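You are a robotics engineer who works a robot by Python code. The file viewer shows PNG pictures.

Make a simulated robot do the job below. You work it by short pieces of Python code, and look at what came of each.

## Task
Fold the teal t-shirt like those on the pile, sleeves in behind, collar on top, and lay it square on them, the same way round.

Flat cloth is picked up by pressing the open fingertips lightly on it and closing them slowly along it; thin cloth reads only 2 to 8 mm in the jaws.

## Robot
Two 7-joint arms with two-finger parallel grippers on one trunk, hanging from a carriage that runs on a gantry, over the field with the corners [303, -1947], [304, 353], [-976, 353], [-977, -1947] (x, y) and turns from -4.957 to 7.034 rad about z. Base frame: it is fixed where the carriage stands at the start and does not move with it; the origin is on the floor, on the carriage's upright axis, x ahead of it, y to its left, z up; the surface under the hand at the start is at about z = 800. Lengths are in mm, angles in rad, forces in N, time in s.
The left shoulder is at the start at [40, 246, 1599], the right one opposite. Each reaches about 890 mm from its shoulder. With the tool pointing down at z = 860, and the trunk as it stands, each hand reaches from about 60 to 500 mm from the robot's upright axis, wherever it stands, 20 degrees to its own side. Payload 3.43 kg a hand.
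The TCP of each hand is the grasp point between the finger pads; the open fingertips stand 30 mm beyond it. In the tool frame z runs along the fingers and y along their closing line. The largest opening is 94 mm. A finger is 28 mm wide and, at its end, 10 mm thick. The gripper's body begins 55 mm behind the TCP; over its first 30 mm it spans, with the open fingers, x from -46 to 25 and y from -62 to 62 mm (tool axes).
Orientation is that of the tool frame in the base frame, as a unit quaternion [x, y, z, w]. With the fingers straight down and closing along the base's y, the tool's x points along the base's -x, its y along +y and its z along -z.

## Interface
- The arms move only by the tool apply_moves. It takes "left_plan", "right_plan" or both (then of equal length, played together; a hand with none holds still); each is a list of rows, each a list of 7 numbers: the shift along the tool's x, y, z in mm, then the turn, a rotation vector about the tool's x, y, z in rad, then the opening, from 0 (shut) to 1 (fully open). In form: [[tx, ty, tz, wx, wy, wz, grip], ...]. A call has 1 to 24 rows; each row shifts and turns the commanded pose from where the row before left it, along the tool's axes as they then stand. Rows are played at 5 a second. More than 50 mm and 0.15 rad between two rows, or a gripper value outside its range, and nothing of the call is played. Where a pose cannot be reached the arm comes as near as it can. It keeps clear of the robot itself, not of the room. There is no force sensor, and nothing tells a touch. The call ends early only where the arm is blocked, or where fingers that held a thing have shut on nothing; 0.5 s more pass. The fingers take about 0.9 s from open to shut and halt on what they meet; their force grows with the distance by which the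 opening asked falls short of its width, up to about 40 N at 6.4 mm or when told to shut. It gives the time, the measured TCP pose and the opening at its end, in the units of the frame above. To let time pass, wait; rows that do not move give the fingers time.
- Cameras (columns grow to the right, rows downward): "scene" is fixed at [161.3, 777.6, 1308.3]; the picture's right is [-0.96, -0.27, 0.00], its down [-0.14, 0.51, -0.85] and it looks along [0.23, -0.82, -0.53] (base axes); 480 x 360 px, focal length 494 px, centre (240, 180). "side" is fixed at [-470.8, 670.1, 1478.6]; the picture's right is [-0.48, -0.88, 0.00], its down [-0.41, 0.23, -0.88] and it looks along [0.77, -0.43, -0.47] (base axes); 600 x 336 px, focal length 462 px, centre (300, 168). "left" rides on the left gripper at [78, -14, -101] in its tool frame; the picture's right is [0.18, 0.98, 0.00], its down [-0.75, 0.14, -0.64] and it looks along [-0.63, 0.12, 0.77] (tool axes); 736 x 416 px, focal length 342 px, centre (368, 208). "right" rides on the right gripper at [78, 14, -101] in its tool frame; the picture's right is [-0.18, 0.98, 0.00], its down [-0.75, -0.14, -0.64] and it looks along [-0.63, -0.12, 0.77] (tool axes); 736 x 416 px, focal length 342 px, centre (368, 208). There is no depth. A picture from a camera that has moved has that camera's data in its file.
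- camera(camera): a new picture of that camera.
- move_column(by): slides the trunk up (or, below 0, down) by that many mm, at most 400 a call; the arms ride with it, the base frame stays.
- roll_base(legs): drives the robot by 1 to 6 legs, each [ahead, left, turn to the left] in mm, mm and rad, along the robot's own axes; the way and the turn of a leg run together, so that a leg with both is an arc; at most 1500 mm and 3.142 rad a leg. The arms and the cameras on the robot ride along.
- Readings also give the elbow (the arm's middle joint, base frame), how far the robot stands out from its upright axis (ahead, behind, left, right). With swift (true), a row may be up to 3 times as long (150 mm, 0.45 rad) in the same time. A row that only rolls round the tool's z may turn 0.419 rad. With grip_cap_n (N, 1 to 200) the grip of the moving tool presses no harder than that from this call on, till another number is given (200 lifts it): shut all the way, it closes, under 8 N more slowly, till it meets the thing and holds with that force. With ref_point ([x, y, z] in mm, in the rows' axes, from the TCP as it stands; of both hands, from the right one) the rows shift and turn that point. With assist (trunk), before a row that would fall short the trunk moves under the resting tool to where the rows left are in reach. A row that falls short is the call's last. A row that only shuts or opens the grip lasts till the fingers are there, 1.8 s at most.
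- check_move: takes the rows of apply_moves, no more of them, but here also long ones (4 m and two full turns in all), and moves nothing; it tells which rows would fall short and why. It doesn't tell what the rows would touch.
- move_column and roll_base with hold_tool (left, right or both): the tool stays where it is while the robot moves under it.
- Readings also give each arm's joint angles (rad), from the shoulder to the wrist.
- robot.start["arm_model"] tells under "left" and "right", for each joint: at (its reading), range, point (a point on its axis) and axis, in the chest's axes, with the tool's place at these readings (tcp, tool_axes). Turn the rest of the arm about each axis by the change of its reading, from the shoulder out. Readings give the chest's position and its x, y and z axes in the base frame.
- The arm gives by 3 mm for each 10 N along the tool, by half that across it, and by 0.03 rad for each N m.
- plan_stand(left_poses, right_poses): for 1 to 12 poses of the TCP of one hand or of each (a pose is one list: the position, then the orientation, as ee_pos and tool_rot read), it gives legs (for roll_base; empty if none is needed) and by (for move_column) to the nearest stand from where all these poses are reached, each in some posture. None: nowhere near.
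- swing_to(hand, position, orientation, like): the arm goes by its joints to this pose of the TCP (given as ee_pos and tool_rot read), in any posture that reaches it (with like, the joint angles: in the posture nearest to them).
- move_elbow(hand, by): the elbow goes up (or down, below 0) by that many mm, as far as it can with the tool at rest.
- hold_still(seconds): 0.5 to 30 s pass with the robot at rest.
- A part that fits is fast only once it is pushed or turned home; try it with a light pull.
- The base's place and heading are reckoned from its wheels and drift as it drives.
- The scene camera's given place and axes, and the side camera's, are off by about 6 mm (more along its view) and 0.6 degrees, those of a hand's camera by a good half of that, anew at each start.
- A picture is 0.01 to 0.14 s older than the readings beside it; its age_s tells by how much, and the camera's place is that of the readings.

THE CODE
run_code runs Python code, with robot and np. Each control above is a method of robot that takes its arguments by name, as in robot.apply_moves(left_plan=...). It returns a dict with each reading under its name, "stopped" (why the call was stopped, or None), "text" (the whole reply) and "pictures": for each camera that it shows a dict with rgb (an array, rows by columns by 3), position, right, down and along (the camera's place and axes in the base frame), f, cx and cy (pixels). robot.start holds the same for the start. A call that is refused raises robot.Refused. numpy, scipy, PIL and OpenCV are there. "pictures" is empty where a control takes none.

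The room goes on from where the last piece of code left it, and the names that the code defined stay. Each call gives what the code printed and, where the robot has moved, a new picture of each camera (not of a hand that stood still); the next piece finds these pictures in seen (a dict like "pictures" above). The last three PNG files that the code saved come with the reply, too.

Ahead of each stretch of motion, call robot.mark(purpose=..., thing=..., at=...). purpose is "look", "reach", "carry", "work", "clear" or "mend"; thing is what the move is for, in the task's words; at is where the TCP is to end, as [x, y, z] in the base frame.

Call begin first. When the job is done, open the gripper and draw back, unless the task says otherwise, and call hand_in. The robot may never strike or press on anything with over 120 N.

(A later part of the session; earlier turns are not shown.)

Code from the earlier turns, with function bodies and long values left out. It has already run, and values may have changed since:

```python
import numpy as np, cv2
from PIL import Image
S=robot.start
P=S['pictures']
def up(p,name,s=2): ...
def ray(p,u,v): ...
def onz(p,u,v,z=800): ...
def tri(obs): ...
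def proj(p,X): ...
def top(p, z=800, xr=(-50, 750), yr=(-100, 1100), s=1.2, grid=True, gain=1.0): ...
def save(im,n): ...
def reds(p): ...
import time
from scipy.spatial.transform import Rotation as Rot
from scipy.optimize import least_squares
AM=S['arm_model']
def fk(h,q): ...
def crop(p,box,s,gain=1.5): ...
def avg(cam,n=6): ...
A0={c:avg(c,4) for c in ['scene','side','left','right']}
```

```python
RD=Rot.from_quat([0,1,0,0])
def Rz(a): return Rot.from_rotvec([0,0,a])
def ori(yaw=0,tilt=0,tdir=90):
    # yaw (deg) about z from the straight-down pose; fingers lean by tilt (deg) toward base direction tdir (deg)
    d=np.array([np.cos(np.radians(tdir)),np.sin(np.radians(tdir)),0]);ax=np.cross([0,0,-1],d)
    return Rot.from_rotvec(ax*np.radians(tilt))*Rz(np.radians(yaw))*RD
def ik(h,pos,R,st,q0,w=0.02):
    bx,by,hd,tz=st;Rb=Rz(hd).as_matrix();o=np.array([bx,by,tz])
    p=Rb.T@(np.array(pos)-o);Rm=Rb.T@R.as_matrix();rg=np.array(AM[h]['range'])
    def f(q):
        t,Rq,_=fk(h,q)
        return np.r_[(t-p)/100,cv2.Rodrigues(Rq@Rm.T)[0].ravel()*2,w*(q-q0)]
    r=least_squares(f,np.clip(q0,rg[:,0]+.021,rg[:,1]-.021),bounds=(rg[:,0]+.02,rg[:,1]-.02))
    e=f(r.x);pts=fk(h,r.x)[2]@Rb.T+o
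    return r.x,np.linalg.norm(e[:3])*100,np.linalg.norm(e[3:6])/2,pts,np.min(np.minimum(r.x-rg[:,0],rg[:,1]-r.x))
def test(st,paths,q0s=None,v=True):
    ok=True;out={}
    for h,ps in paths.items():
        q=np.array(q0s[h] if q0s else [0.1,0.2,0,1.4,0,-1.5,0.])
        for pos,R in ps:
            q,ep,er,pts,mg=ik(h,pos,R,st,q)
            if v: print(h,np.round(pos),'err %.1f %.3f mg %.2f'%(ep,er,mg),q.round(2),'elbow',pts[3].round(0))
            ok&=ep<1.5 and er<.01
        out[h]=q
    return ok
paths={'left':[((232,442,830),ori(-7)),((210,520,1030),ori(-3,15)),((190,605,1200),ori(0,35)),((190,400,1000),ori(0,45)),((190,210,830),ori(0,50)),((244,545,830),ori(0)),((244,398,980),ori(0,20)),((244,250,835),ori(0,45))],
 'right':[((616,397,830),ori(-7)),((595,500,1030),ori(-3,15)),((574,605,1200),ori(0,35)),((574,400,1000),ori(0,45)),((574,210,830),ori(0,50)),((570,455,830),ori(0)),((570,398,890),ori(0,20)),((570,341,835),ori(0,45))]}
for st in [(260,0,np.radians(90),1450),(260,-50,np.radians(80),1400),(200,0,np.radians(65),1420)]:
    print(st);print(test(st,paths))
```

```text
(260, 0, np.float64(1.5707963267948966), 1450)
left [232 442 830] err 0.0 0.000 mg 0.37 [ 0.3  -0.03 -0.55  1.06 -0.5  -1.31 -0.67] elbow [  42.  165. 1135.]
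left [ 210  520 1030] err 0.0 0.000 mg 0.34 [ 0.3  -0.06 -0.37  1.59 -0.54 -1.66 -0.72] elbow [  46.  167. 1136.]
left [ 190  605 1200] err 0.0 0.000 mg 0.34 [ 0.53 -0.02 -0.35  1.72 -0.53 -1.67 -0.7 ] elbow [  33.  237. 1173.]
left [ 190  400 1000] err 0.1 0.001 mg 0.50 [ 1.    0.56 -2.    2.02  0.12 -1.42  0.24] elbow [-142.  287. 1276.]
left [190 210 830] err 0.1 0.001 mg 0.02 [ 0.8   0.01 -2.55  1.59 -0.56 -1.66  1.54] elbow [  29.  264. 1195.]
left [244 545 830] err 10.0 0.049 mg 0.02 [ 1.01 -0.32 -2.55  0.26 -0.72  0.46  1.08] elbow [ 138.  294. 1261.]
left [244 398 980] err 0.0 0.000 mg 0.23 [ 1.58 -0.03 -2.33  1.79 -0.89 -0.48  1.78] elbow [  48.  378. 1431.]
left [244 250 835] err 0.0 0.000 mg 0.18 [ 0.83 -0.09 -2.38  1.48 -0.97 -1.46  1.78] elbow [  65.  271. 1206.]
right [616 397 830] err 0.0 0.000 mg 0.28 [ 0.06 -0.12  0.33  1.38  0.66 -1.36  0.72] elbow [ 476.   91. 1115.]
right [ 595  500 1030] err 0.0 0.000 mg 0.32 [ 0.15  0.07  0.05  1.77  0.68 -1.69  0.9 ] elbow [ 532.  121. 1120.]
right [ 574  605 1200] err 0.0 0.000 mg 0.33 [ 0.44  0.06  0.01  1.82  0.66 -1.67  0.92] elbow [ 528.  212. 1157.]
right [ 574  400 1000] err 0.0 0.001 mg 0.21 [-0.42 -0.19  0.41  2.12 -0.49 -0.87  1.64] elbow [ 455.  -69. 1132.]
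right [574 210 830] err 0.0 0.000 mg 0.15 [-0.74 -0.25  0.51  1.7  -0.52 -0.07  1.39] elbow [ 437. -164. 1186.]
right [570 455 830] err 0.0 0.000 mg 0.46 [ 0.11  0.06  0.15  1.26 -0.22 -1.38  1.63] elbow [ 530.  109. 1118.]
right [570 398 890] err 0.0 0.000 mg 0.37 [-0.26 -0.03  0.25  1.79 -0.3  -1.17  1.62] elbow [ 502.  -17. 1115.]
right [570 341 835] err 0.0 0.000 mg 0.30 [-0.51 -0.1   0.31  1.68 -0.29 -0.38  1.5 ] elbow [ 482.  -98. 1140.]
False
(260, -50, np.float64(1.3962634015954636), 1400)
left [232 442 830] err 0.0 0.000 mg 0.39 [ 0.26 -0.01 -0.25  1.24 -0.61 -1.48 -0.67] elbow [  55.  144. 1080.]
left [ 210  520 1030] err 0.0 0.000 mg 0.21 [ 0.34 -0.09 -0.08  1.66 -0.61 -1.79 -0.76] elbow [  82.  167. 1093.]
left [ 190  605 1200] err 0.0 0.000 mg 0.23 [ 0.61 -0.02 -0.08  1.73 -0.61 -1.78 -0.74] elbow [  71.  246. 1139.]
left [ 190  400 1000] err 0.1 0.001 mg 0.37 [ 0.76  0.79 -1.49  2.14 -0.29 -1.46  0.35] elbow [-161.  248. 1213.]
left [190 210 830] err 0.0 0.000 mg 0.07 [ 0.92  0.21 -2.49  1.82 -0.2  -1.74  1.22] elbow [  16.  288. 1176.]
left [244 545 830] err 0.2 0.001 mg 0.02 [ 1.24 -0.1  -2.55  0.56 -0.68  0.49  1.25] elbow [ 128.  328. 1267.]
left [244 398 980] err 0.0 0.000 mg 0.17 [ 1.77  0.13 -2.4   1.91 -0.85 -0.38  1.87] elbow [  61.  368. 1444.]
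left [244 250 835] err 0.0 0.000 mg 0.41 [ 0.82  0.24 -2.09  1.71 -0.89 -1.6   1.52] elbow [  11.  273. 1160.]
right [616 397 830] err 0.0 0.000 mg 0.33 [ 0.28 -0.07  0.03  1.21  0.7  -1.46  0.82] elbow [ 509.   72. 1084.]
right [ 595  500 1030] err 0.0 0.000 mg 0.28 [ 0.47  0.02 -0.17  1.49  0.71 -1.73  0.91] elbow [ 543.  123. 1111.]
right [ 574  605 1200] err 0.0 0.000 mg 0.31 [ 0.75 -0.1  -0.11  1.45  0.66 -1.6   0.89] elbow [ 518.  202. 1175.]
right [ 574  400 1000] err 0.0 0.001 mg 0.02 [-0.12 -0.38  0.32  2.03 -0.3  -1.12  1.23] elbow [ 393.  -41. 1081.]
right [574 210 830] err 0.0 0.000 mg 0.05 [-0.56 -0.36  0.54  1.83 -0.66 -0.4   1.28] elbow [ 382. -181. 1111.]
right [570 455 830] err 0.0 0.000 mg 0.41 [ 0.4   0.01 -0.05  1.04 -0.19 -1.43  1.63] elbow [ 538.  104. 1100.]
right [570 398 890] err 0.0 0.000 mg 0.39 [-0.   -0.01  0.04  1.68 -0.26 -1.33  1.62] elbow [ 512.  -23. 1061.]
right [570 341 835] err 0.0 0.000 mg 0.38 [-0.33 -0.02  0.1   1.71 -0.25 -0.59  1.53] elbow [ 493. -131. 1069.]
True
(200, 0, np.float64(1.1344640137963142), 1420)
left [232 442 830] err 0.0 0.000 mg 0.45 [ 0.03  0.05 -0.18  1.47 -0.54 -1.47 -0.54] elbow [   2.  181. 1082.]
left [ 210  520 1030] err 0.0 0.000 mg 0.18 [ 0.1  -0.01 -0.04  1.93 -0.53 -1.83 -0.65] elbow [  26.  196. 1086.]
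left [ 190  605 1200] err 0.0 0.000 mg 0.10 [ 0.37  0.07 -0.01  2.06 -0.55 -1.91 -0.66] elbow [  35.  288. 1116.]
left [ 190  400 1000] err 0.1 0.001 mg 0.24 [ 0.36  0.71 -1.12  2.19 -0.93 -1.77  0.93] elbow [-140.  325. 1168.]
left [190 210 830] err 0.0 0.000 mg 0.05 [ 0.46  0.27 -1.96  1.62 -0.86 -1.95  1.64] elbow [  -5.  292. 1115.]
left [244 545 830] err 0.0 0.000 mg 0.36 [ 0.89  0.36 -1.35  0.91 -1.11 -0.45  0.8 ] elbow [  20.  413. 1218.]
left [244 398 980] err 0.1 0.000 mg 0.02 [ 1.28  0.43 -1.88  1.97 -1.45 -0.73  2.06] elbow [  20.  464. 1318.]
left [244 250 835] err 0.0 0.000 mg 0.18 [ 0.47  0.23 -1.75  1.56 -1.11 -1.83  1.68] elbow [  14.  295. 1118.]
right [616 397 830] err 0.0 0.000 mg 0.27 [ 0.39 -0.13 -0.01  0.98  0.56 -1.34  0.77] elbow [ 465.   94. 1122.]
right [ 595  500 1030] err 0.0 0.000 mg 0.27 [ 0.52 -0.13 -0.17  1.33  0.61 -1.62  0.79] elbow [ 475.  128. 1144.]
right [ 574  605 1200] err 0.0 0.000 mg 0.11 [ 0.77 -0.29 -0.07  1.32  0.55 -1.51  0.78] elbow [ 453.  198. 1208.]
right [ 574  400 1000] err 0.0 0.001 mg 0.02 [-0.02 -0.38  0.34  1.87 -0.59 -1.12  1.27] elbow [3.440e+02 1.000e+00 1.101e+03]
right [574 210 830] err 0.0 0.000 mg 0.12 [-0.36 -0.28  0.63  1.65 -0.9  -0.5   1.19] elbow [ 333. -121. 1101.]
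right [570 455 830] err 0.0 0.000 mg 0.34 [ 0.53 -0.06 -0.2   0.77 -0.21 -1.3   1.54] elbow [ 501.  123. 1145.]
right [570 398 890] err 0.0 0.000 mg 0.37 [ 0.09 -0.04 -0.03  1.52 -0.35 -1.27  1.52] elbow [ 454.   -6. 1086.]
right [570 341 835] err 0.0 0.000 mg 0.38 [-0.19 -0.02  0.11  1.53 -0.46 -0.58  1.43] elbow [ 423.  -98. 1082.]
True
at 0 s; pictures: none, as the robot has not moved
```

```python
from scipy.spatial.transform import Slerp
def dens(ps,n=3):
    o=[ps[0]]
    for (a,Ra),(b,Rb) in zip(ps[:-1],ps[1:]):
        sl=Slerp([0,1],Rot.concatenate([Ra,Rb]))
        for t in np.arange(1,n+1)/n:o.append((np.array(a)*(1-t)+np.array(b)*t,sl(t)))
    return o
def ikm(h,pos,R,st,q0):
    bx,by,hd,tz=st;Rb=Rz(hd).as_matrix();o=np.array([bx,by,tz])
    p=Rb.T@(np.array(pos)-o);Rm=Rb.T@R.as_matrix();rg=np.array(AM[h]['range'])
    def f(q):
        t,Rq,_=fk(h,q)
        m=np.minimum(q-rg[:,0],rg[:,1]-q)
        return np.r_[(t-p)/100,cv2.Rodrigues(Rq@Rm.T)[0].ravel()*2,.02*(q-q0),.05*np.maximum(0,.4-m)]
    r=least_squares(f,np.clip(q0,rg[:,0]+.021,rg[:,1]-.021),bounds=(rg[:,0]+.02,rg[:,1]-.02),max_nfev=25,xtol=1e-3,ftol=1e-3)
    e=f(r.x);pts=fk(h,r.x)[2]@Rb.T+o
    return r.x,np.linalg.norm(e[:3])*100,np.linalg.norm(e[3:6])/2,pts,np.min(np.minimum(r.x-rg[:,0],rg[:,1]-r.x))
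def score(st,paths,q0s=None,n=2):
    res=[]
    for h,ps in paths.items():
        q=np.array(q0s[h] if q0s else [0.1,0.2,0,1.4,0,-1.5,0.]);mg=9;tr=0;er_=0;ex=-1e9;ey=-1e9
        for i,(pos,R) in enumerate(dens(ps,n)):
            q1,ep,er,pts,m=ikm(h,pos,R,st,q)
            if i: tr+=np.abs(q1-q).sum()
            q=q1;mg=min(mg,m);er_=max(er_,ep,er*100);ex=max(ex,pts[3:,0].max());ey=max(ey,pts[3:,1].max())
        res.append((h[0],round(mg,2),round(tr,1),round(er_,1),int(ex),int(ey)))
    return res
p1={h:v[:5] for h,v in paths.items()}
t0=time.time()
for by in [-160,-100,-40]:
  for hd in [75,85]:
    for tz in [1380,1480]:
        st=(298,by,np.radians(hd),tz);print(by,hd,tz,[tuple(map(str,r)) for r in score(st,p1)])
print(time.time()-t0)
```

```text
-160 75 1380 [('l', '0.22', '9.9', '0.1', '232', '527'), ('r', '0.19', '6.8', '0.1', '615', '527')]
-160 75 1480 [('l', '0.34', '7.8', '0.3', '231', '527'), ('r', '0.14', '7.1', '28.6', '637', '527')]
-160 85 1380 [('l', '0.33', '8.8', '0.1', '232', '527'), ('r', '0.27', '6.5', '0.0', '615', '527')]
-160 85 1480 [('l', '0.15', '7.5', '19.2', '224', '527'), ('r', '0.16', '6.5', '5.9', '616', '527')]
-100 75 1380 [('l', '0.02', '11.8', '18.6', '232', '527'), ('r', '0.17', '6.7', '0.0', '615', '527')]
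-100 75 1480 [('l', '0.34', '9.1', '0.1', '232', '527'), ('r', '0.25', '7.5', '0.3', '625', '527')]
-100 85 1380 [('l', '0.19', '10.3', '0.2', '232', '527'), ('r', '0.21', '7.5', '0.1', '615', '527')]
-100 85 1480 [('l', '0.34', '8.9', '0.1', '232', '527'), ('r', '0.27', '6.1', '0.0', '615', '527')]
-40 75 1380 [('l', '0.12', '12.2', '0.2', '232', '527'), ('r', '0.23', '7.5', '0.1', '615', '527')]
-40 75 1480 [('l', '0.26', '10.6', '0.1', '232', '527'), ('r', '0.21', '6.3', '0.0', '615', '527')]
-40 85 1380 [('l', '0.13', '12.4', '0.1', '232', '527'), ('r', '0.18', '8.0', '0.1', '615', '527')]
-40 85 1480 [('l', '0.31', '9.2', '0.1', '232', '527'), ('r', '0.23', '6.7', '0.0', '615', '527')]
2.7660911083221436
at 0 s; pictures: none, as the robot has not moved
```

```python
from scipy.interpolate import PchipInterpolator
LAST=S;CMD={};GR={'left':1.0,'right':1.0}
def sync(r=None,hands=('left','right')):
    r=r or LAST
    for h in hands: CMD[h]=(np.array(r[h+'_ee_pos'],float),Rot.from_quat(r[h+'_tool_rot']))
def show(r):
    print('t',r['time'],'stopped',r['stopped'],'base',r['robot x, y, heading'],'chest z',r['chest position'][2])
    for h in ['left','right']:
        R=Rot.from_quat(r[h+'_tool_rot'])
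        print(' ',h,r[h+'_ee_pos'],'d',(np.array(r[h+'_ee_pos'])-CMD[h][0]).round(1),'dR',(R*CMD[h][1].inv()).as_rotvec().round(3),'gap',r[h+'_finger_gap'],'q',r[h+'_joint angles'],'el',r[h+'_elbow'])
def leg_to(x,y,hd):
    bx,by,h0=LAST['robot x, y, heading'];th=hd-h0
    d=Rz(-h0).apply([x-bx,y-by,0])[:2]
    M=np.eye(2) if abs(th)<1e-4 else np.array([[np.sin(th),-(1-np.cos(th))],[1-np.cos(th),np.sin(th)]])/th
    a=np.linalg.solve(M,d);return [float(a[0]),float(a[1]),float(th)]
def torows(h,poses,grips,start=None):
    p,R=start or CMD[h];rows=[]
    for (p1,R1),g in zip(poses,grips):
        rows.append([*map(float,R.inv().apply(np.array(p1)-p)),*map(float,(R.inv()*R1).as_rotvec()),float(g)]);p,R=np.array(p1,float),R1
    return rows
def ease(n,a=.25):
    t=(np.arange(n)+.5)/n;v=np.minimum(1,np.minimum(t,1-t)/a) if a>0 else np.ones(n);v=np.sin(v*np.pi/2);return np.cumsum(v)/v.sum()
def path(W,n,a=.25,knots=None):
    # W: {hand:[(pos,R,grip),...]} equal lengths; one smooth curve from the commanded pose, shared timing
    full={h:[(CMD[h][0],CMD[h][1],GR[h])]+list(w) for h,w in W.items()}
    if knots is None:
        seg=np.max([[max(np.linalg.norm(np.array(b[0])-a_[0]),(b[1]*a_[1].inv()).magnitude()*333,1) for a_,b in zip(w[:-1],w[1:])] for w in full.values()],0)
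        knots=np.r_[0,np.cumsum(seg)]/seg.sum()
    s=np.clip(ease(n,a),0,1);out={}
    for h,w in full.items():
        pp=PchipInterpolator(knots,np.array([x[0] for x in w],float))(s)
        rr=Slerp(knots,Rot.concatenate([x[1] for x in w]))(np.clip(s,0,knots[-1]));gg=np.interp(s,knots,[x[2] for x in w])
        out[h]=([(pp[i],rr[i]) for i in range(n)],gg)
    return out
def plans(T): return {h+'_plan':torows(h,*T[h]) for h in T}
def check(T):
    pl=plans(T)
    for k,v in pl.items():
        v=np.array(v);print(k,'max step %.1f mm %.3f rad'%(np.linalg.norm(v[:,:3],axis=1).max(),np.linalg.norm(v[:,3:6],axis=1).max()))
    r=robot.check_move(**pl);print(r['text']);return r
def go(T,**kw):
    global LAST
    r=robot.apply_moves(**plans(T),**kw);LAST=r
    for h in T: CMD[h]=T[h][0][-1];GR[h]=float(T[h][1][-1])
    show(r);return r
sync()
lg=leg_to(295,-140,np.radians(85));print(lg)
robot.mark(purpose='reach',thing='teal t-shirt',at=[232,442,830])
LAST=robot.roll_base(legs=[lg]);sync();print(LAST['text'])
```

```text
[133.07357532430035, -332.91564618593793, 1.48452986419518]
time: 4.1
left_ee_pos: [-4.9, 109.5, 1137.8]
left_tool_rot: [-0.687, 0.727, 0.0, 0.0]
left_finger_gap: 93.9
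left_joint angles: [-0.572, -0.051, 0.171, 2.313, 0.293, -1.747, -0.459]
left_elbow: [57.0, -244.0, 1298.0]
right_ee_pos: [259.3, 250.8, 1054.6]
right_tool_rot: [-0.687, 0.727, 0.0, 0.0]
right_finger_gap: 93.9
right_joint angles: [0.161, -0.138, -0.705, 1.365, -0.038, -1.576, 0.756]
right_elbow: [483.0, -33.0, 1274.0]
trunk travel left (down, up): [-752.0, 29.0]
robot x, y, heading: [297.3, -143.9, 1.516]
stands out: [440.0, 190.0, 380.0, 310.0]
chest position: [297.6, -139.3, 1598.8]
chest axes: [[0.0552, 0.9985, 0.0], [-0.9985, 0.0552, -0.0002], [-0.0002, 0.0, 1.0]]
cut short: leg 1
at 4 s; pictures: scene, right, left, side
```

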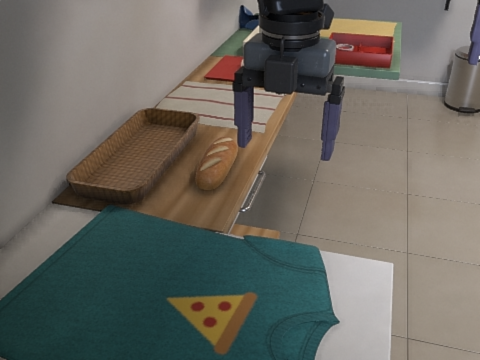

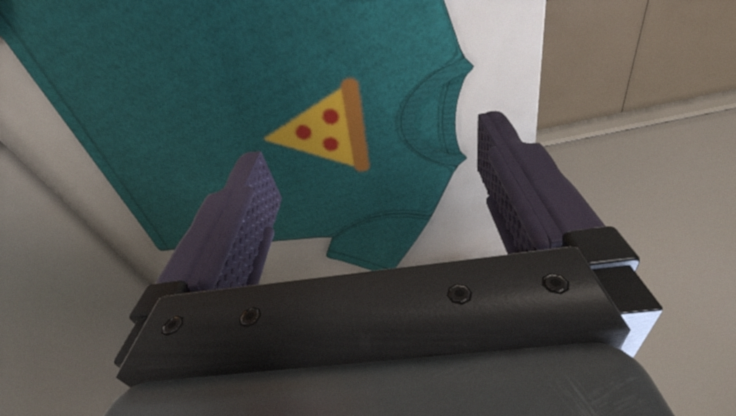

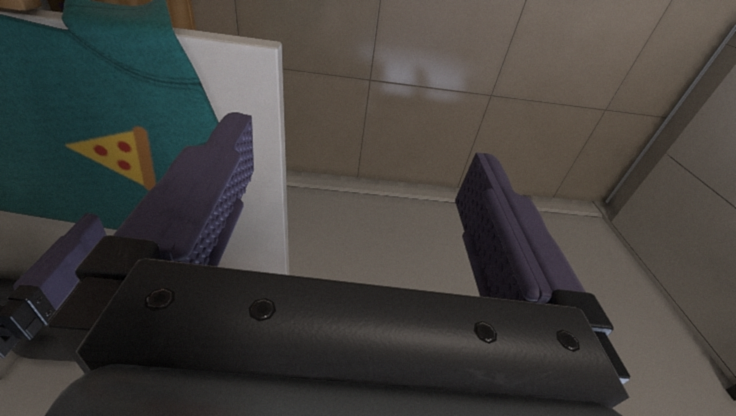

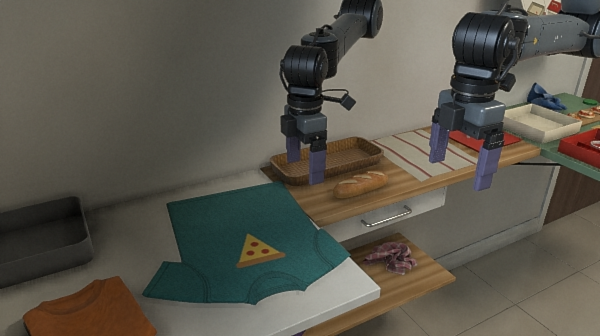

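```python
A1={c:avg(c,4) for c in ['left','right']}
T=path({'left':[((228,443,1085),ori(-7),0.6)],'right':[((606,398,1085),ori(-7),0.6)]},15)
r=check(T)
```

```text
left_plan max step 33.3 mm 0.133 rad
right_plan max step 30.7 mm 0.133 rad
every row is in reach
at 4 s; pictures: scene, side
```

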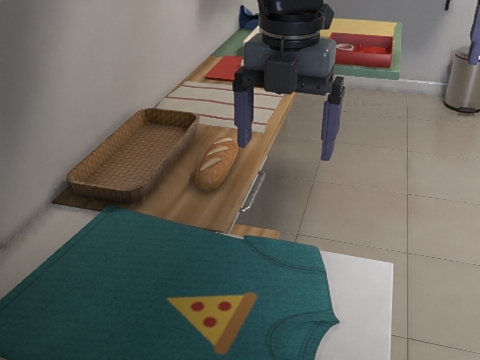

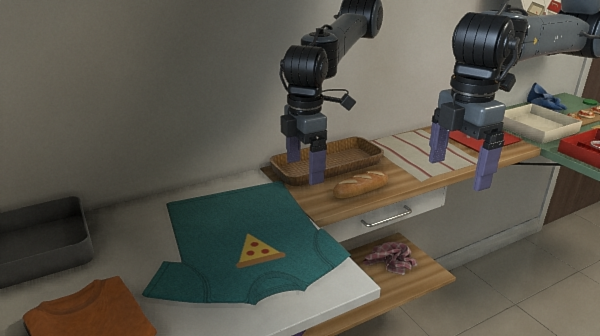

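```python
robot.mark(purpose='reach',thing='teal t-shirt',at=[228,443,830])
r=go(T);print(r['stands out'])
A2={c:avg(c,4) for c in ['left','right','side','scene']}
save(top(A2['left'],z=802,gain=1.4),'a.png');save(top(A2['right'],z=802,gain=1.4),'b.png');save(top(A1['right'],z=802,gain=1.4),'c.png')
```

```text
t 8.0 stopped None base [297.3, -143.9, 1.516] chest z 1599.2
  left [227.6, 443.4, 1085.0] d [-0.4  0.4  0. ] dR [ 0.002 -0.004  0.006] gap 56.1 q [0.522, -0.112, -0.206, 0.993, -0.218, -1.52, -1.18] el [109.0, 105.0, 1323.0]
  right [606.2, 398.5, 1085.2] d [0.2 0.5 0.2] dR [-0.002  0.004  0.002] gap 55.8 q [0.398, 0.003, -0.009, 1.194, 0.45, -1.595, 1.19] el [555.0, 47.0, 1299.0]
[630.0, 90.0, 310.0, 330.0]
at 8 s; pictures: scene, right, left, side, a.png, b.png, c.png
```

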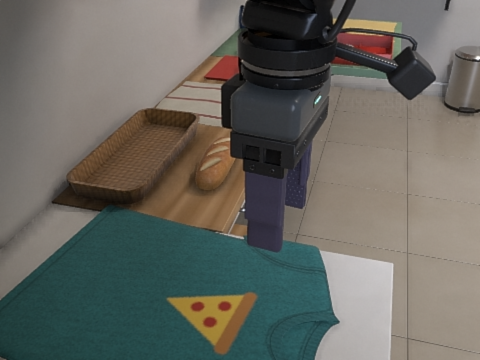

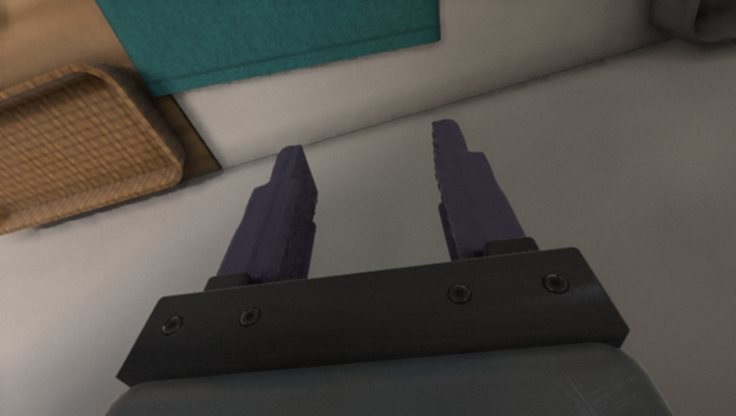

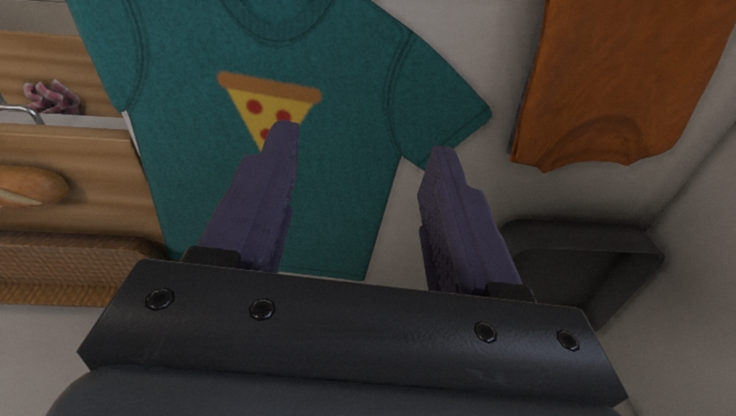

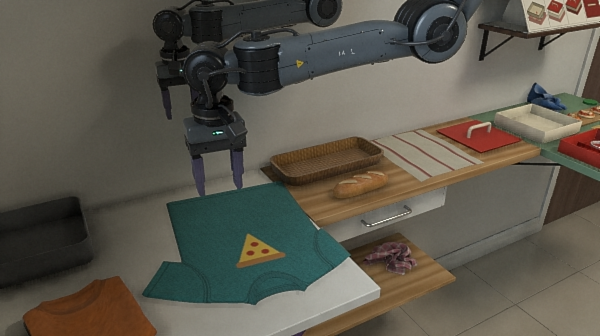

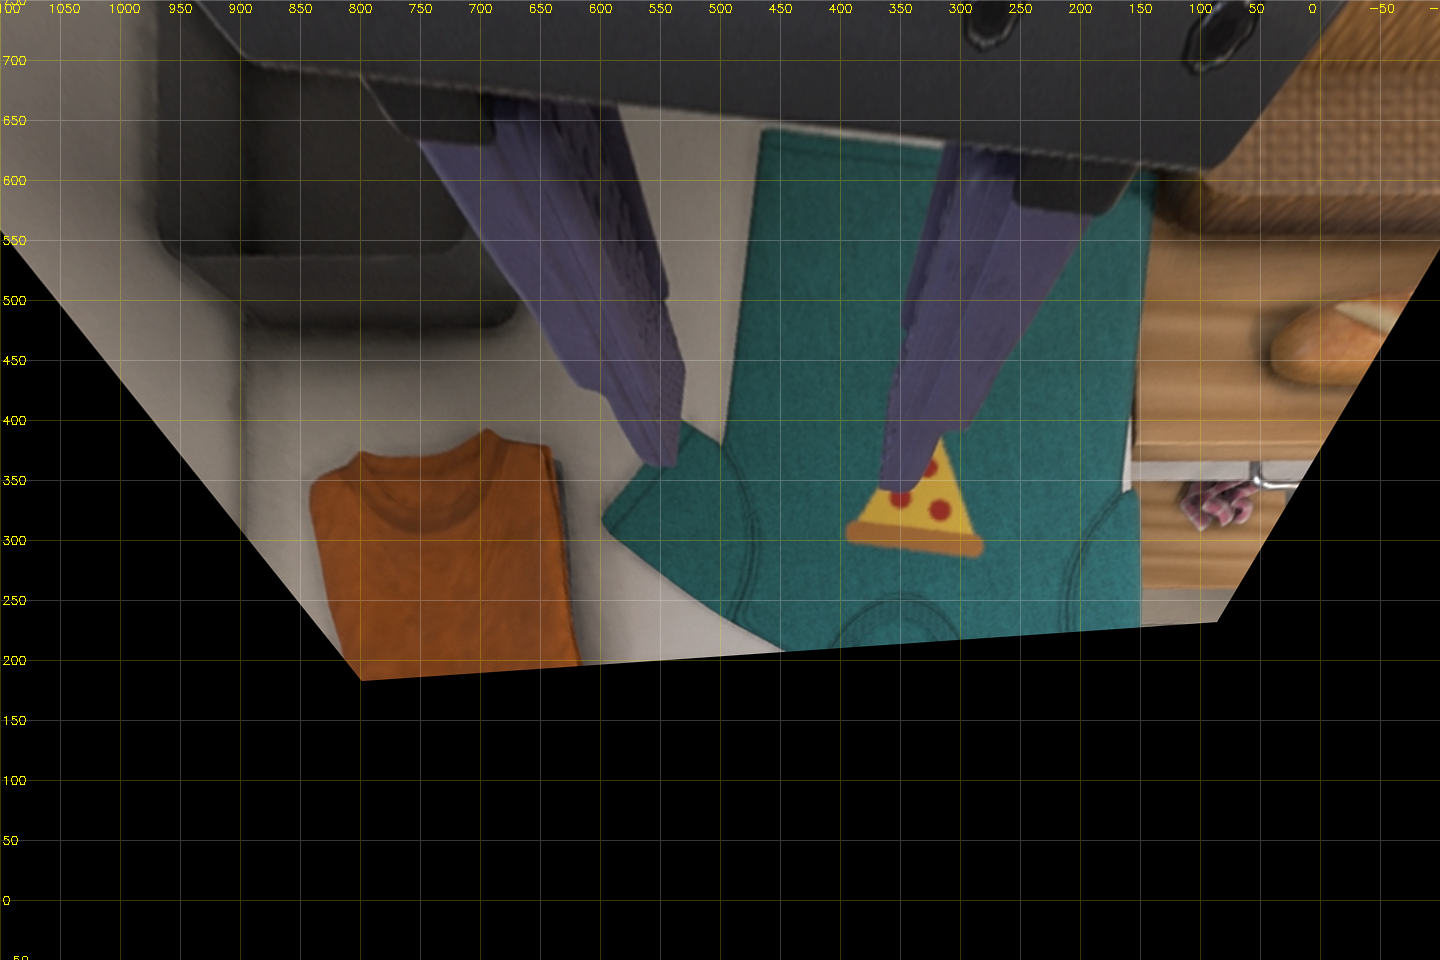

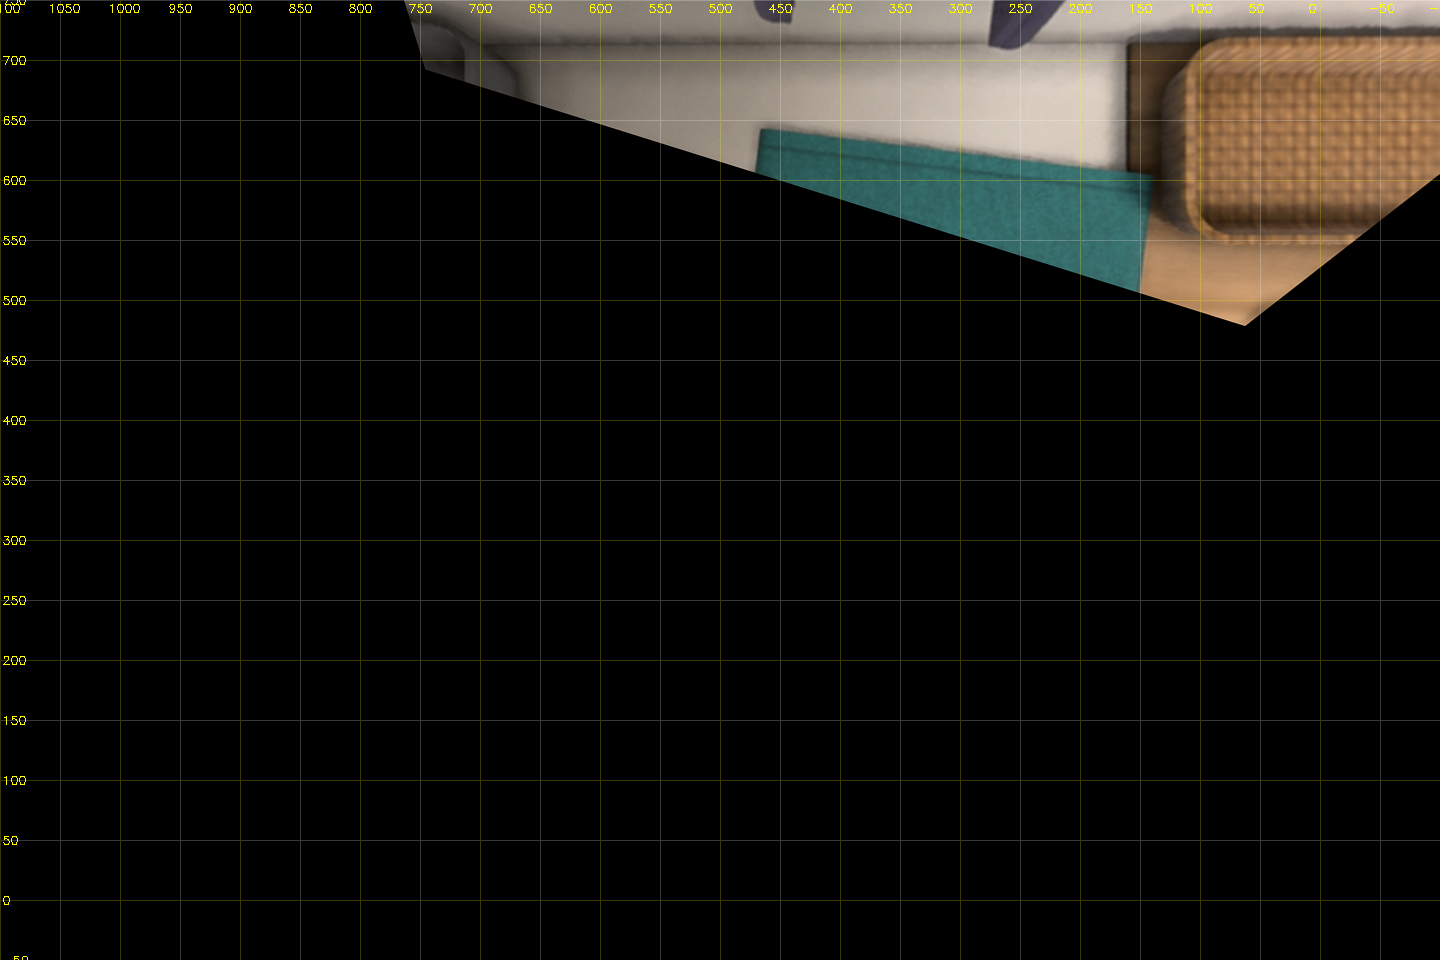

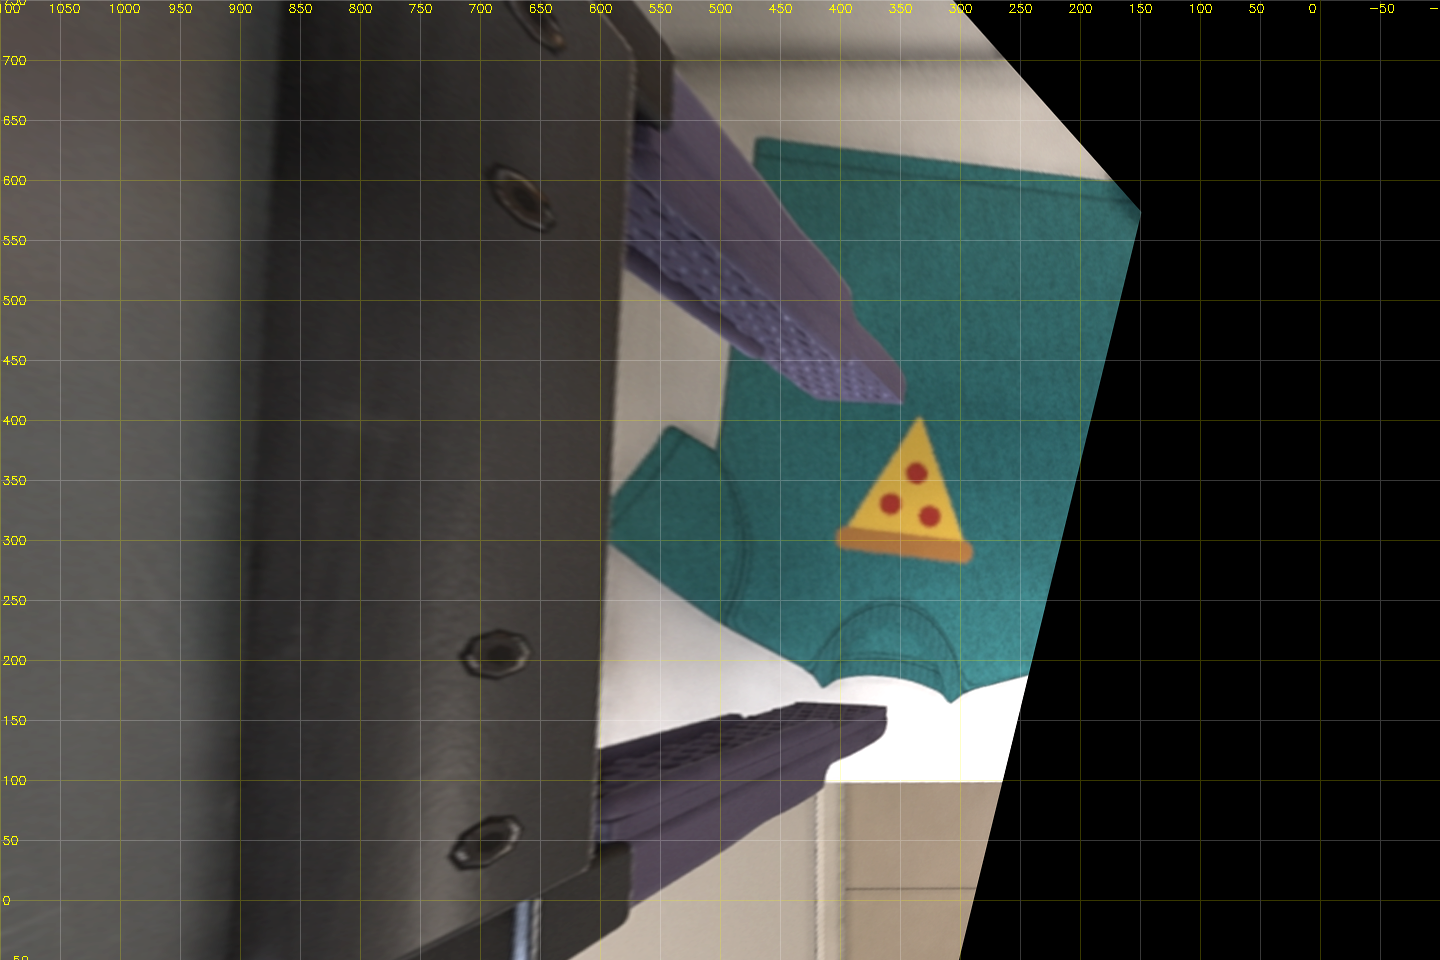

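```python
robot.mark(purpose='reach',thing='teal t-shirt',at=[228,443,830])
z0=LAST['chest position'][2]
LAST=robot.move_column(by=-185);dz=LAST['chest position'][2]-z0
for h in CMD: CMD[h]=(CMD[h][0]+[0,0,dz],CMD[h][1])
show(LAST)
A3={c:avg(c,4) for c in ['left','right','side','scene']}
save(top(A3['left'],z=802,xr=(120,520),yr=(150,850),s=2,gain=1.4),'a.png');save(top(A3['right'],z=802,xr=(450,750),yr=(100,700),s=2,gain=1.4),'b.png')
```

```text
t 10.8 stopped None base [297.3, -143.8, 1.516] chest z 1414.1
  left [226.9, 443.5, 900.8] d [-1.1  0.5  0.9] dR [ 0.002 -0.004  0.006] gap 56.1 q [0.518, -0.112, -0.206, 1.0, -0.206, -1.524, -1.192] el [109.0, 104.0, 1137.0]
  right [605.8, 399.1, 901.2] d [-0.2  1.1  1.3] dR [0.    0.004 0.004] gap 55.8 q [0.394, 0.007, -0.005, 1.201, 0.407, -1.599, 1.229] el [556.0, 46.0, 1113.0]
at 11 s; pictures: scene, right, left, side, a.png, b.png
```

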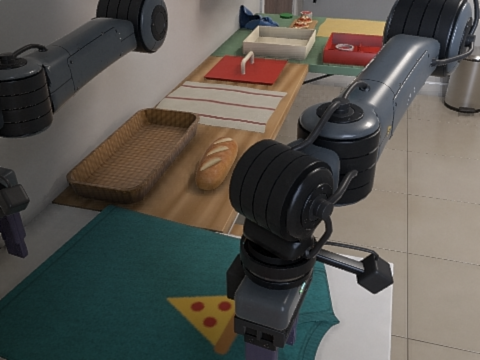

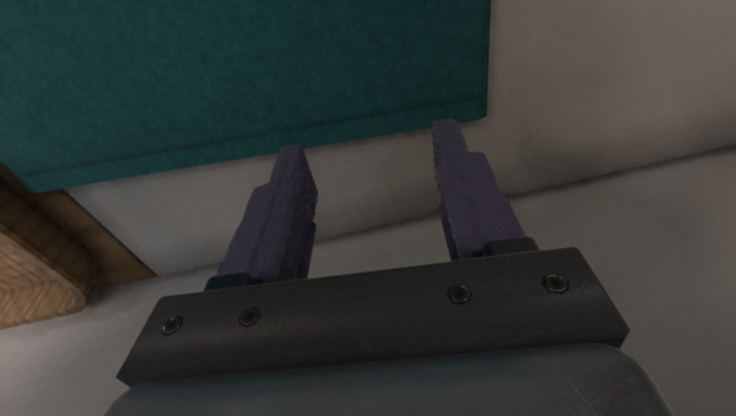

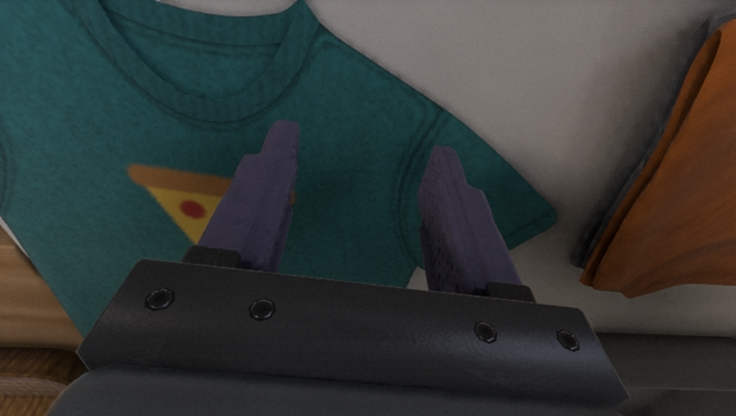

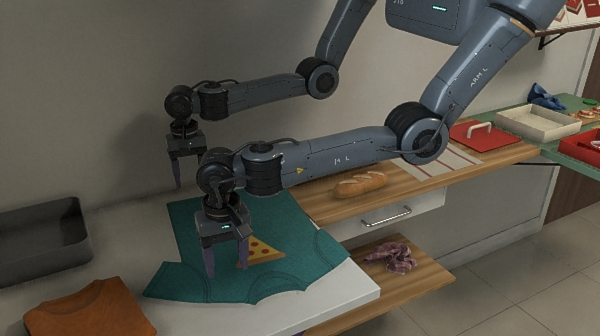

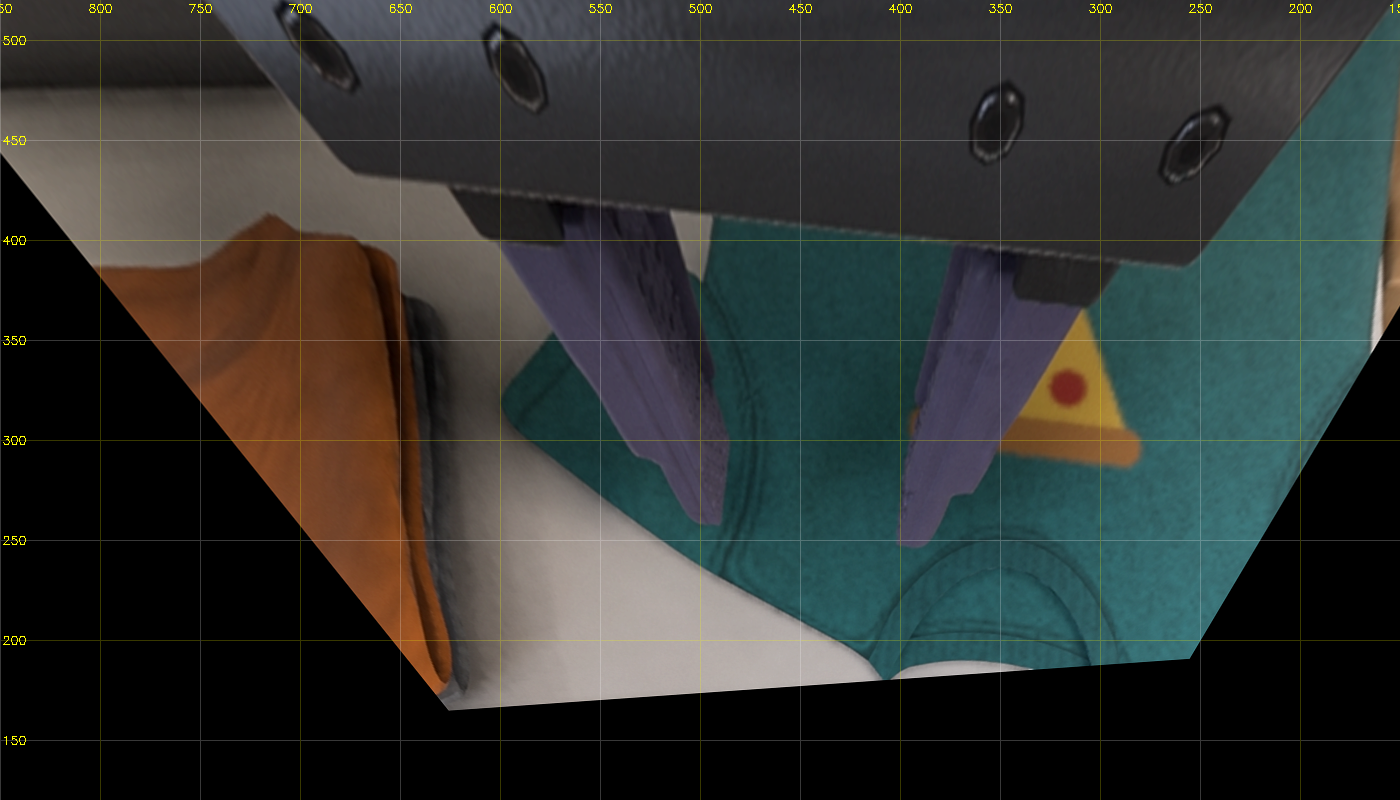

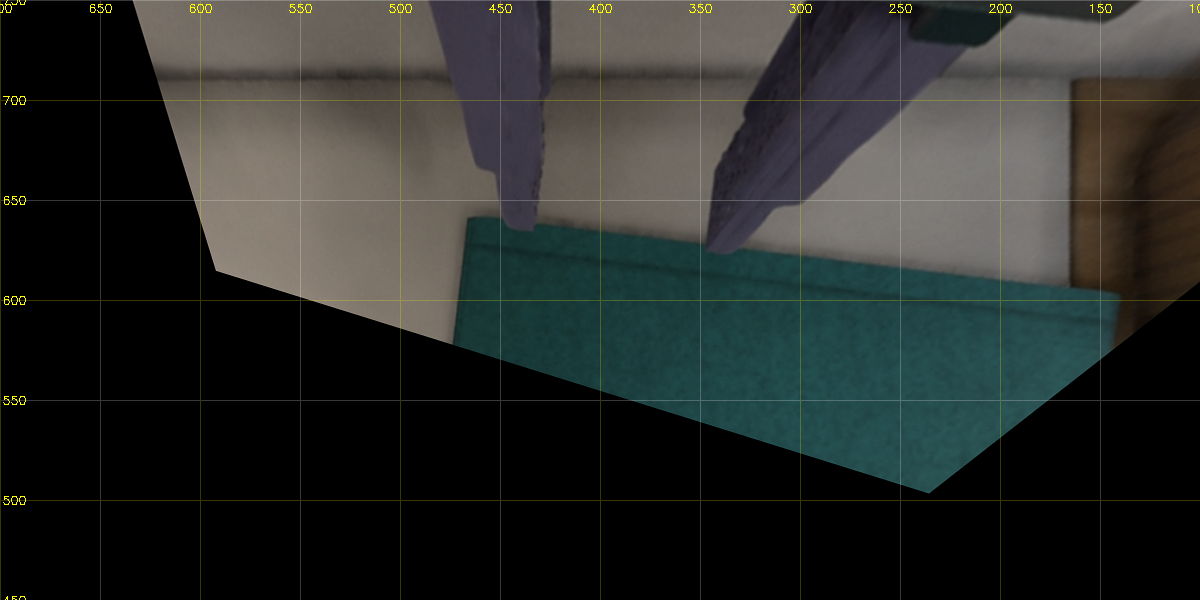

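```python
views=[('left',0,A0['left']),('right',0,A0['right']),('side',-1,A0['side']),('scene',-1,A0['scene']),('left',1,A1['left']),('right',1,A1['right']),('left',1,A2['left']),('right',1,A2['right']),('left',1,A3['left']),('right',1,A3['right'])]
XR=(60,720);YR=(100,680);ZR=803
def rect(p): return top(p,z=ZR,xr=XR,yr=YR,s=1,grid=False)
def tealmask(im):
    a=im.astype(float)+1;return (a[...,1]>1.35*a[...,0])&(a[...,2]>1.3*a[...,0])&(a[...,1]>.85*a[...,2])&(a[...,1]>18)
ims=[rect(v[2]) for v in views]
def feat(im):
    a=cv2.GaussianBlur(im.astype('f'),(0,0),1.2)+3
    return np.dstack([np.log(a[...,0]/a[...,1]),2.0*(np.log(a[...,1])-cv2.GaussianBlur(np.log(a[...,1]),(0,0),5))]).astype('f')
fs=[feat(i) for i in ims]
def badmask(cam,p):
    a=p['rgb'].astype(float)+1;m=np.zeros(a.shape[:2],'uint8')
    if cam in('left','right'):
        m=((a[...,2]>1.12*a[...,1])&(a[...,0]>.8*a[...,1])).astype('uint8');m=cv2.morphologyEx(m,cv2.MORPH_OPEN,np.ones((5,5)));m=cv2.dilate(m,np.ones((7,7)))
        poly=[(0,416),(75,350),(75,255),(100,235),(160,238),(600,285),(640,416)] if cam=='left' else [(100,416),(130,290),(560,240),(570,222),(640,225),(670,310),(690,416)]
        cv2.fillPoly(m,[np.array(poly)],1)
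    q=dict(p);q['rgb']=np.dstack([(1-m)*255]*3).astype('uint8');return rect(q)[...,0]>250
gm=[badmask(v[0],v[2]) for v in views]
cands=[(325,316),(335,351),(361,329),(405,326),(297,287),(307,391),(181,407),(168,301),(245,350),(380,499),(398,533),(315,597),(236,492),(642,466),(603,140),(192,208),(200,400),(195,310)]
obs=[];hw=16;sr=20
for j,(x,y) in enumerate(cands):
    r,c=int(XR[1]-x),int(YR[1]-y)
    ok=[i for i in range(len(views)) if gm[i][r-hw-4:r+hw+4,c-hw-4:c+hw+4].all()]
    if len(ok)<2: continue
    ref=[i for i in [8,9,6,7,0,5,4,1,2,3] if i in ok][0]
    tp=fs[ref][r-hw:r+hw,c-hw:c+hw];o=[]
    for i in ok:
        res=cv2.matchTemplate(fs[i][r-hw-sr:r+hw+sr,c-hw-sr:c+hw+sr],tp,cv2.TM_CCOEFF_NORMED)
        _,mx,_,(cc,rr)=cv2.minMaxLoc(res)
        if mx<.75 or not(0<cc<2*sr and 0<rr<2*sr): continue
        dc=.5*(res[rr,cc-1]-res[rr,cc+1])/(res[rr,cc-1]-2*mx+res[rr,cc+1]);dr=.5*(res[rr-1,cc]-res[rr+1,cc])/(res[rr-1,cc]-2*mx+res[rr+1,cc])
        X=np.array([x-(rr+dr-sr),y-(cc+dc-sr),ZR]);uv,_=proj(views[i][2],X);o.append((j,i,uv));
    if len(o)>1: obs+=o
    print((x,y),[i for _,i,_ in o])
cams=['left','right','side','scene']
def corr(p,d,drift=None):
    q=dict(p);B=np.array([p['right'],p['down'],p['along']]).T
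    pos=np.array(p['position'])+B@d[:3];B=B@Rot.from_rotvec(d[3:6]).as_matrix()
    if drift is not None:
        Rd=Rz(drift[2]).as_matrix();c=np.array([297,-140,0]);pos=Rd@(pos-c)+c+[drift[0],drift[1],0];B=Rd@B
    q['position']=pos;q['right'],q['down'],q['along']=B.T;return q
def resid(v):
    z=v[0];D=v[1:25].reshape(4,6);dr=v[25:28];pv=v[28:28+60].reshape(10,6);pts=v[88:].reshape(-1,2)
    ps=[corr(corr(p,D[cams.index(c)],dr if e==0 else None),pv[i]) for i,(c,e,p) in enumerate(views)]
    R=[(proj(ps[i],[*pts[j],z])[0]-uv)/.5 for j,i,uv in obs]
    sg=np.array([[2,2,2,.004,.004,.004]]*2+[[4,4,7,.007,.007,.007]]*2)
    return np.r_[np.ravel(R),(D/sg).ravel(),dr/[4,4,.006],(pv/[.5,.5,.5,.0015,.0015,.0015]).ravel(),(pts-np.array(cands)).ravel()/50]
r=least_squares(resid,np.r_[803,np.zeros(87),np.ravel(cands)],loss='soft_l1',x_scale='jac')
v=r.x;cov=np.linalg.inv(r.jac.T@r.jac);print('z',v[0],np.sqrt(cov[0,0]));DC=dict(zip(cams,v[1:25].reshape(4,6)));print({k:d.round(4) for k,d in DC.items()},v[25:28].round(4))
print(np.c_[np.array(cands),v[88:].reshape(-1,2).round(1)]);print('rms',np.sqrt(np.mean(resid(v)[:2*len(obs)]**2))*.5)
```

```text
(325, 316) [0, 2, 3, 4, 5]
(335, 351) [0, 2, 3, 4, 5]
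(361, 329) [0, 2, 3, 4, 5]
(405, 326) [0, 2, 3, 4]
(297, 287) [0, 2, 3, 4, 5, 6, 8]
(307, 391) [0, 2, 5, 6]
(168, 301) [2, 3, 5]
(245, 350) [0, 3, 5, 6, 8]
(380, 499) [2, 5, 6]
(398, 533) [2, 5]
(315, 597) [0, 2, 6, 8]
(236, 492) [0, 2, 5, 6]
(642, 466) [2, 7]
(603, 140) [2, 3, 7]
(192, 208) [2, 3, 4]
(200, 400) [2, 5]
(195, 310) [3, 5]
z 802.5436086465315 2.5812924465240457
{'left': array([ 1.2981e+00, -3.4141e+00,  2.0900e-02,  7.0000e-04, -1.0000e-03,
        3.3000e-03]), 'right': array([-1.2800e+00, -2.2509e+00, -5.7603e+00,  3.2000e-03, -3.0000e-04,
       -9.0000e-04]), 'side': array([ 2.8622e+00, -1.8882e+00,  9.1976e+00, -1.7000e-03,  2.3000e-03,
       -1.9000e-03]), 'scene': array([-2.4616e+00, -1.1385e+00, -8.5518e+00, -2.3000e-03, -5.0000e-03,
        5.0000e-04])} [6.705e-01 9.220e-01 8.000e-04]
[[325.  316.  321.5 317.8]
 [335.  351.  331.6 352.6]
 [361.  329.  357.4 330.6]
 [405.  326.  401.1 327.4]
 [297.  287.  291.8 289.6]
 [307.  391.  302.8 392.9]
 [181.  407.  181.  407. ]
 [168.  301.  167.  295.9]
 [245.  350.  240.5 352.3]
 [380.  499.  376.  500. ]
 [398.  533.  398.3 528.1]
 [315.  597.  311.2 596.3]
 [236.  492.  232.8 493.6]
 [642.  466.  635.7 466.5]
 [603.  140.  596.7 137.8]
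 [192.  208.  191.4 203.4]
 [200.  400.  199.1 395. ]
 [195.  310.  194.1 304.1]]
rms 0.21639277677303964
at 11 s; pictures: none, as the robot has not moved
```

```python
def toolcam(h,p,rd):
    R=Rot.from_quat(rd[h+'_tool_rot']);q=dict(p);q['position']=R.inv().apply(np.array(p['position'])-rd[h+'_ee_pos'])
    for k in['right','down','along']:q[k]=R.inv().apply(p[k])
    return q
tiles=[]
for h in ['left','right']:
    tc=toolcam(h,A0[h],S);print(h,tc['position'].round(1));row=[]
    for p,g in [(A0[h],93.9),(A2[h],56.1 if h=='left' else 55.8)]:
        for sg in(-1,1):
            c,_=proj(tc,[0,sg*(g/2+5),30]);x0,y0=int(c[0])-40,int(c[1])-40
            im=np.array(crop(p,(x0,y0,x0+80,y0+80),5,2.2))
            for col,cam in [((255,0,0),tc),((0,255,0),corr(tc,DC[h]))]:
                pts=[[14,sg*g/2,10],[14,sg*g/2,30],[14,sg*(g/2+10),30],[14,sg*(g/2+10),10]];uv=(proj(cam,pts)[0]-[x0,y0])*5
                cv2.polylines(im,[uv.round().astype(int)],False,col,1)
                uv=(proj(cam,[[14,sg*g/2,30],[-14,sg*g/2,30],[-14,sg*g/2,10]])[0]-[x0,y0])*5;cv2.polylines(im,[uv.round().astype(int)],False,col,1)
            row.append(im)
    tiles.append(np.hstack(row))
save(np.vstack(tiles),'a.png')
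```

```text
left [  78.8  -14.2 -101.1]
right [  77.7   15.4 -101.5]
at 11 s; pictures: a.png
```

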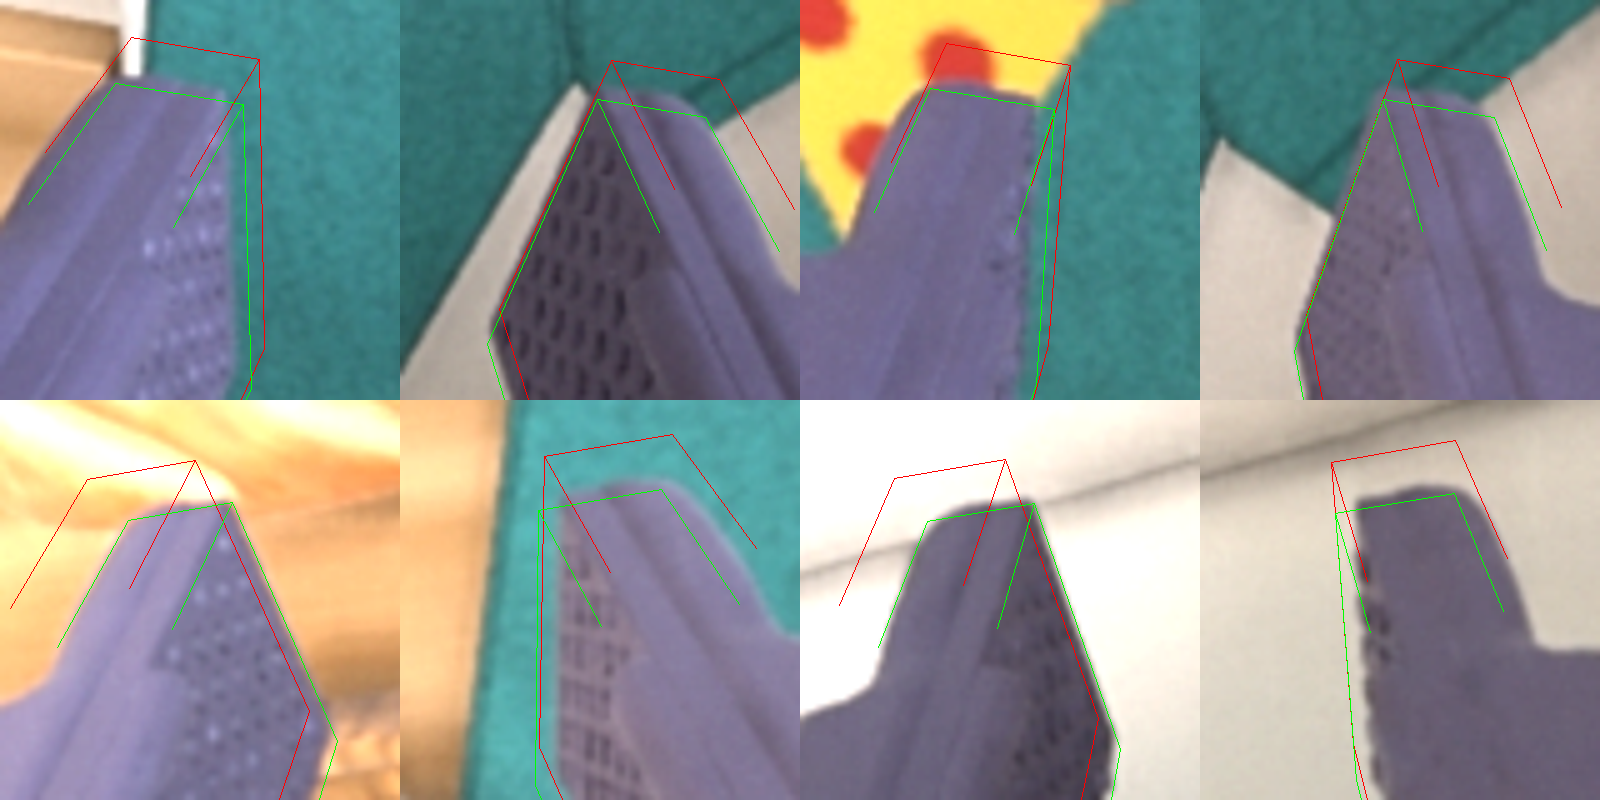

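```python
def C(cam,p): return corr(p,DC[cam])
kw=dict(xr=(100,700),yr=(100,900),s=1.8,gain=1.6)
save(top(C('side',A0['side']),z=802.5,**kw),'a.png')
# pile height: best match of the orange top between views
def orange(im):
    a=im.astype(float)+1;return ((a[...,0]>1.6*a[...,1])&(a[...,1]>1.25*a[...,2])).astype('f')
for z in range(808,840,3):
    k=dict(z=z,xr=(240,420),yr=(660,860),s=2,grid=False)
    a,b,c=[orange(top(C(cn,p),**k)) for cn,p in [('left',A0['left']),('left',A2['left']),('side',A0['side'])]]
    print(z,np.abs(a-b)[:200].sum(),np.abs(c-b)[:200].sum())
kw=dict(xr=(100,440),yr=(560,900),s=2.2,gain=1.8,z=822)
save(np.hstack([top(C('left',A0['left']),**kw),top(C('left',A2['left']),**kw)]),'b.png')
save(np.hstack([top(C('left',A3['left']),**kw),top(C('side',A0['side']),**kw)]),'c.png')
```

```text
808 1785.0 9347.0
811 1562.0 7757.0
814 1315.0 6255.0
817 1100.0 4833.0
820 921.0 3466.0
823 757.0 2184.0
826 658.0 1034.0
829 562.0 820.0
832 551.0 1426.0
835 618.0 2198.0
838 696.0 3008.0
at 11 s; pictures: a.png, b.png, c.png
```

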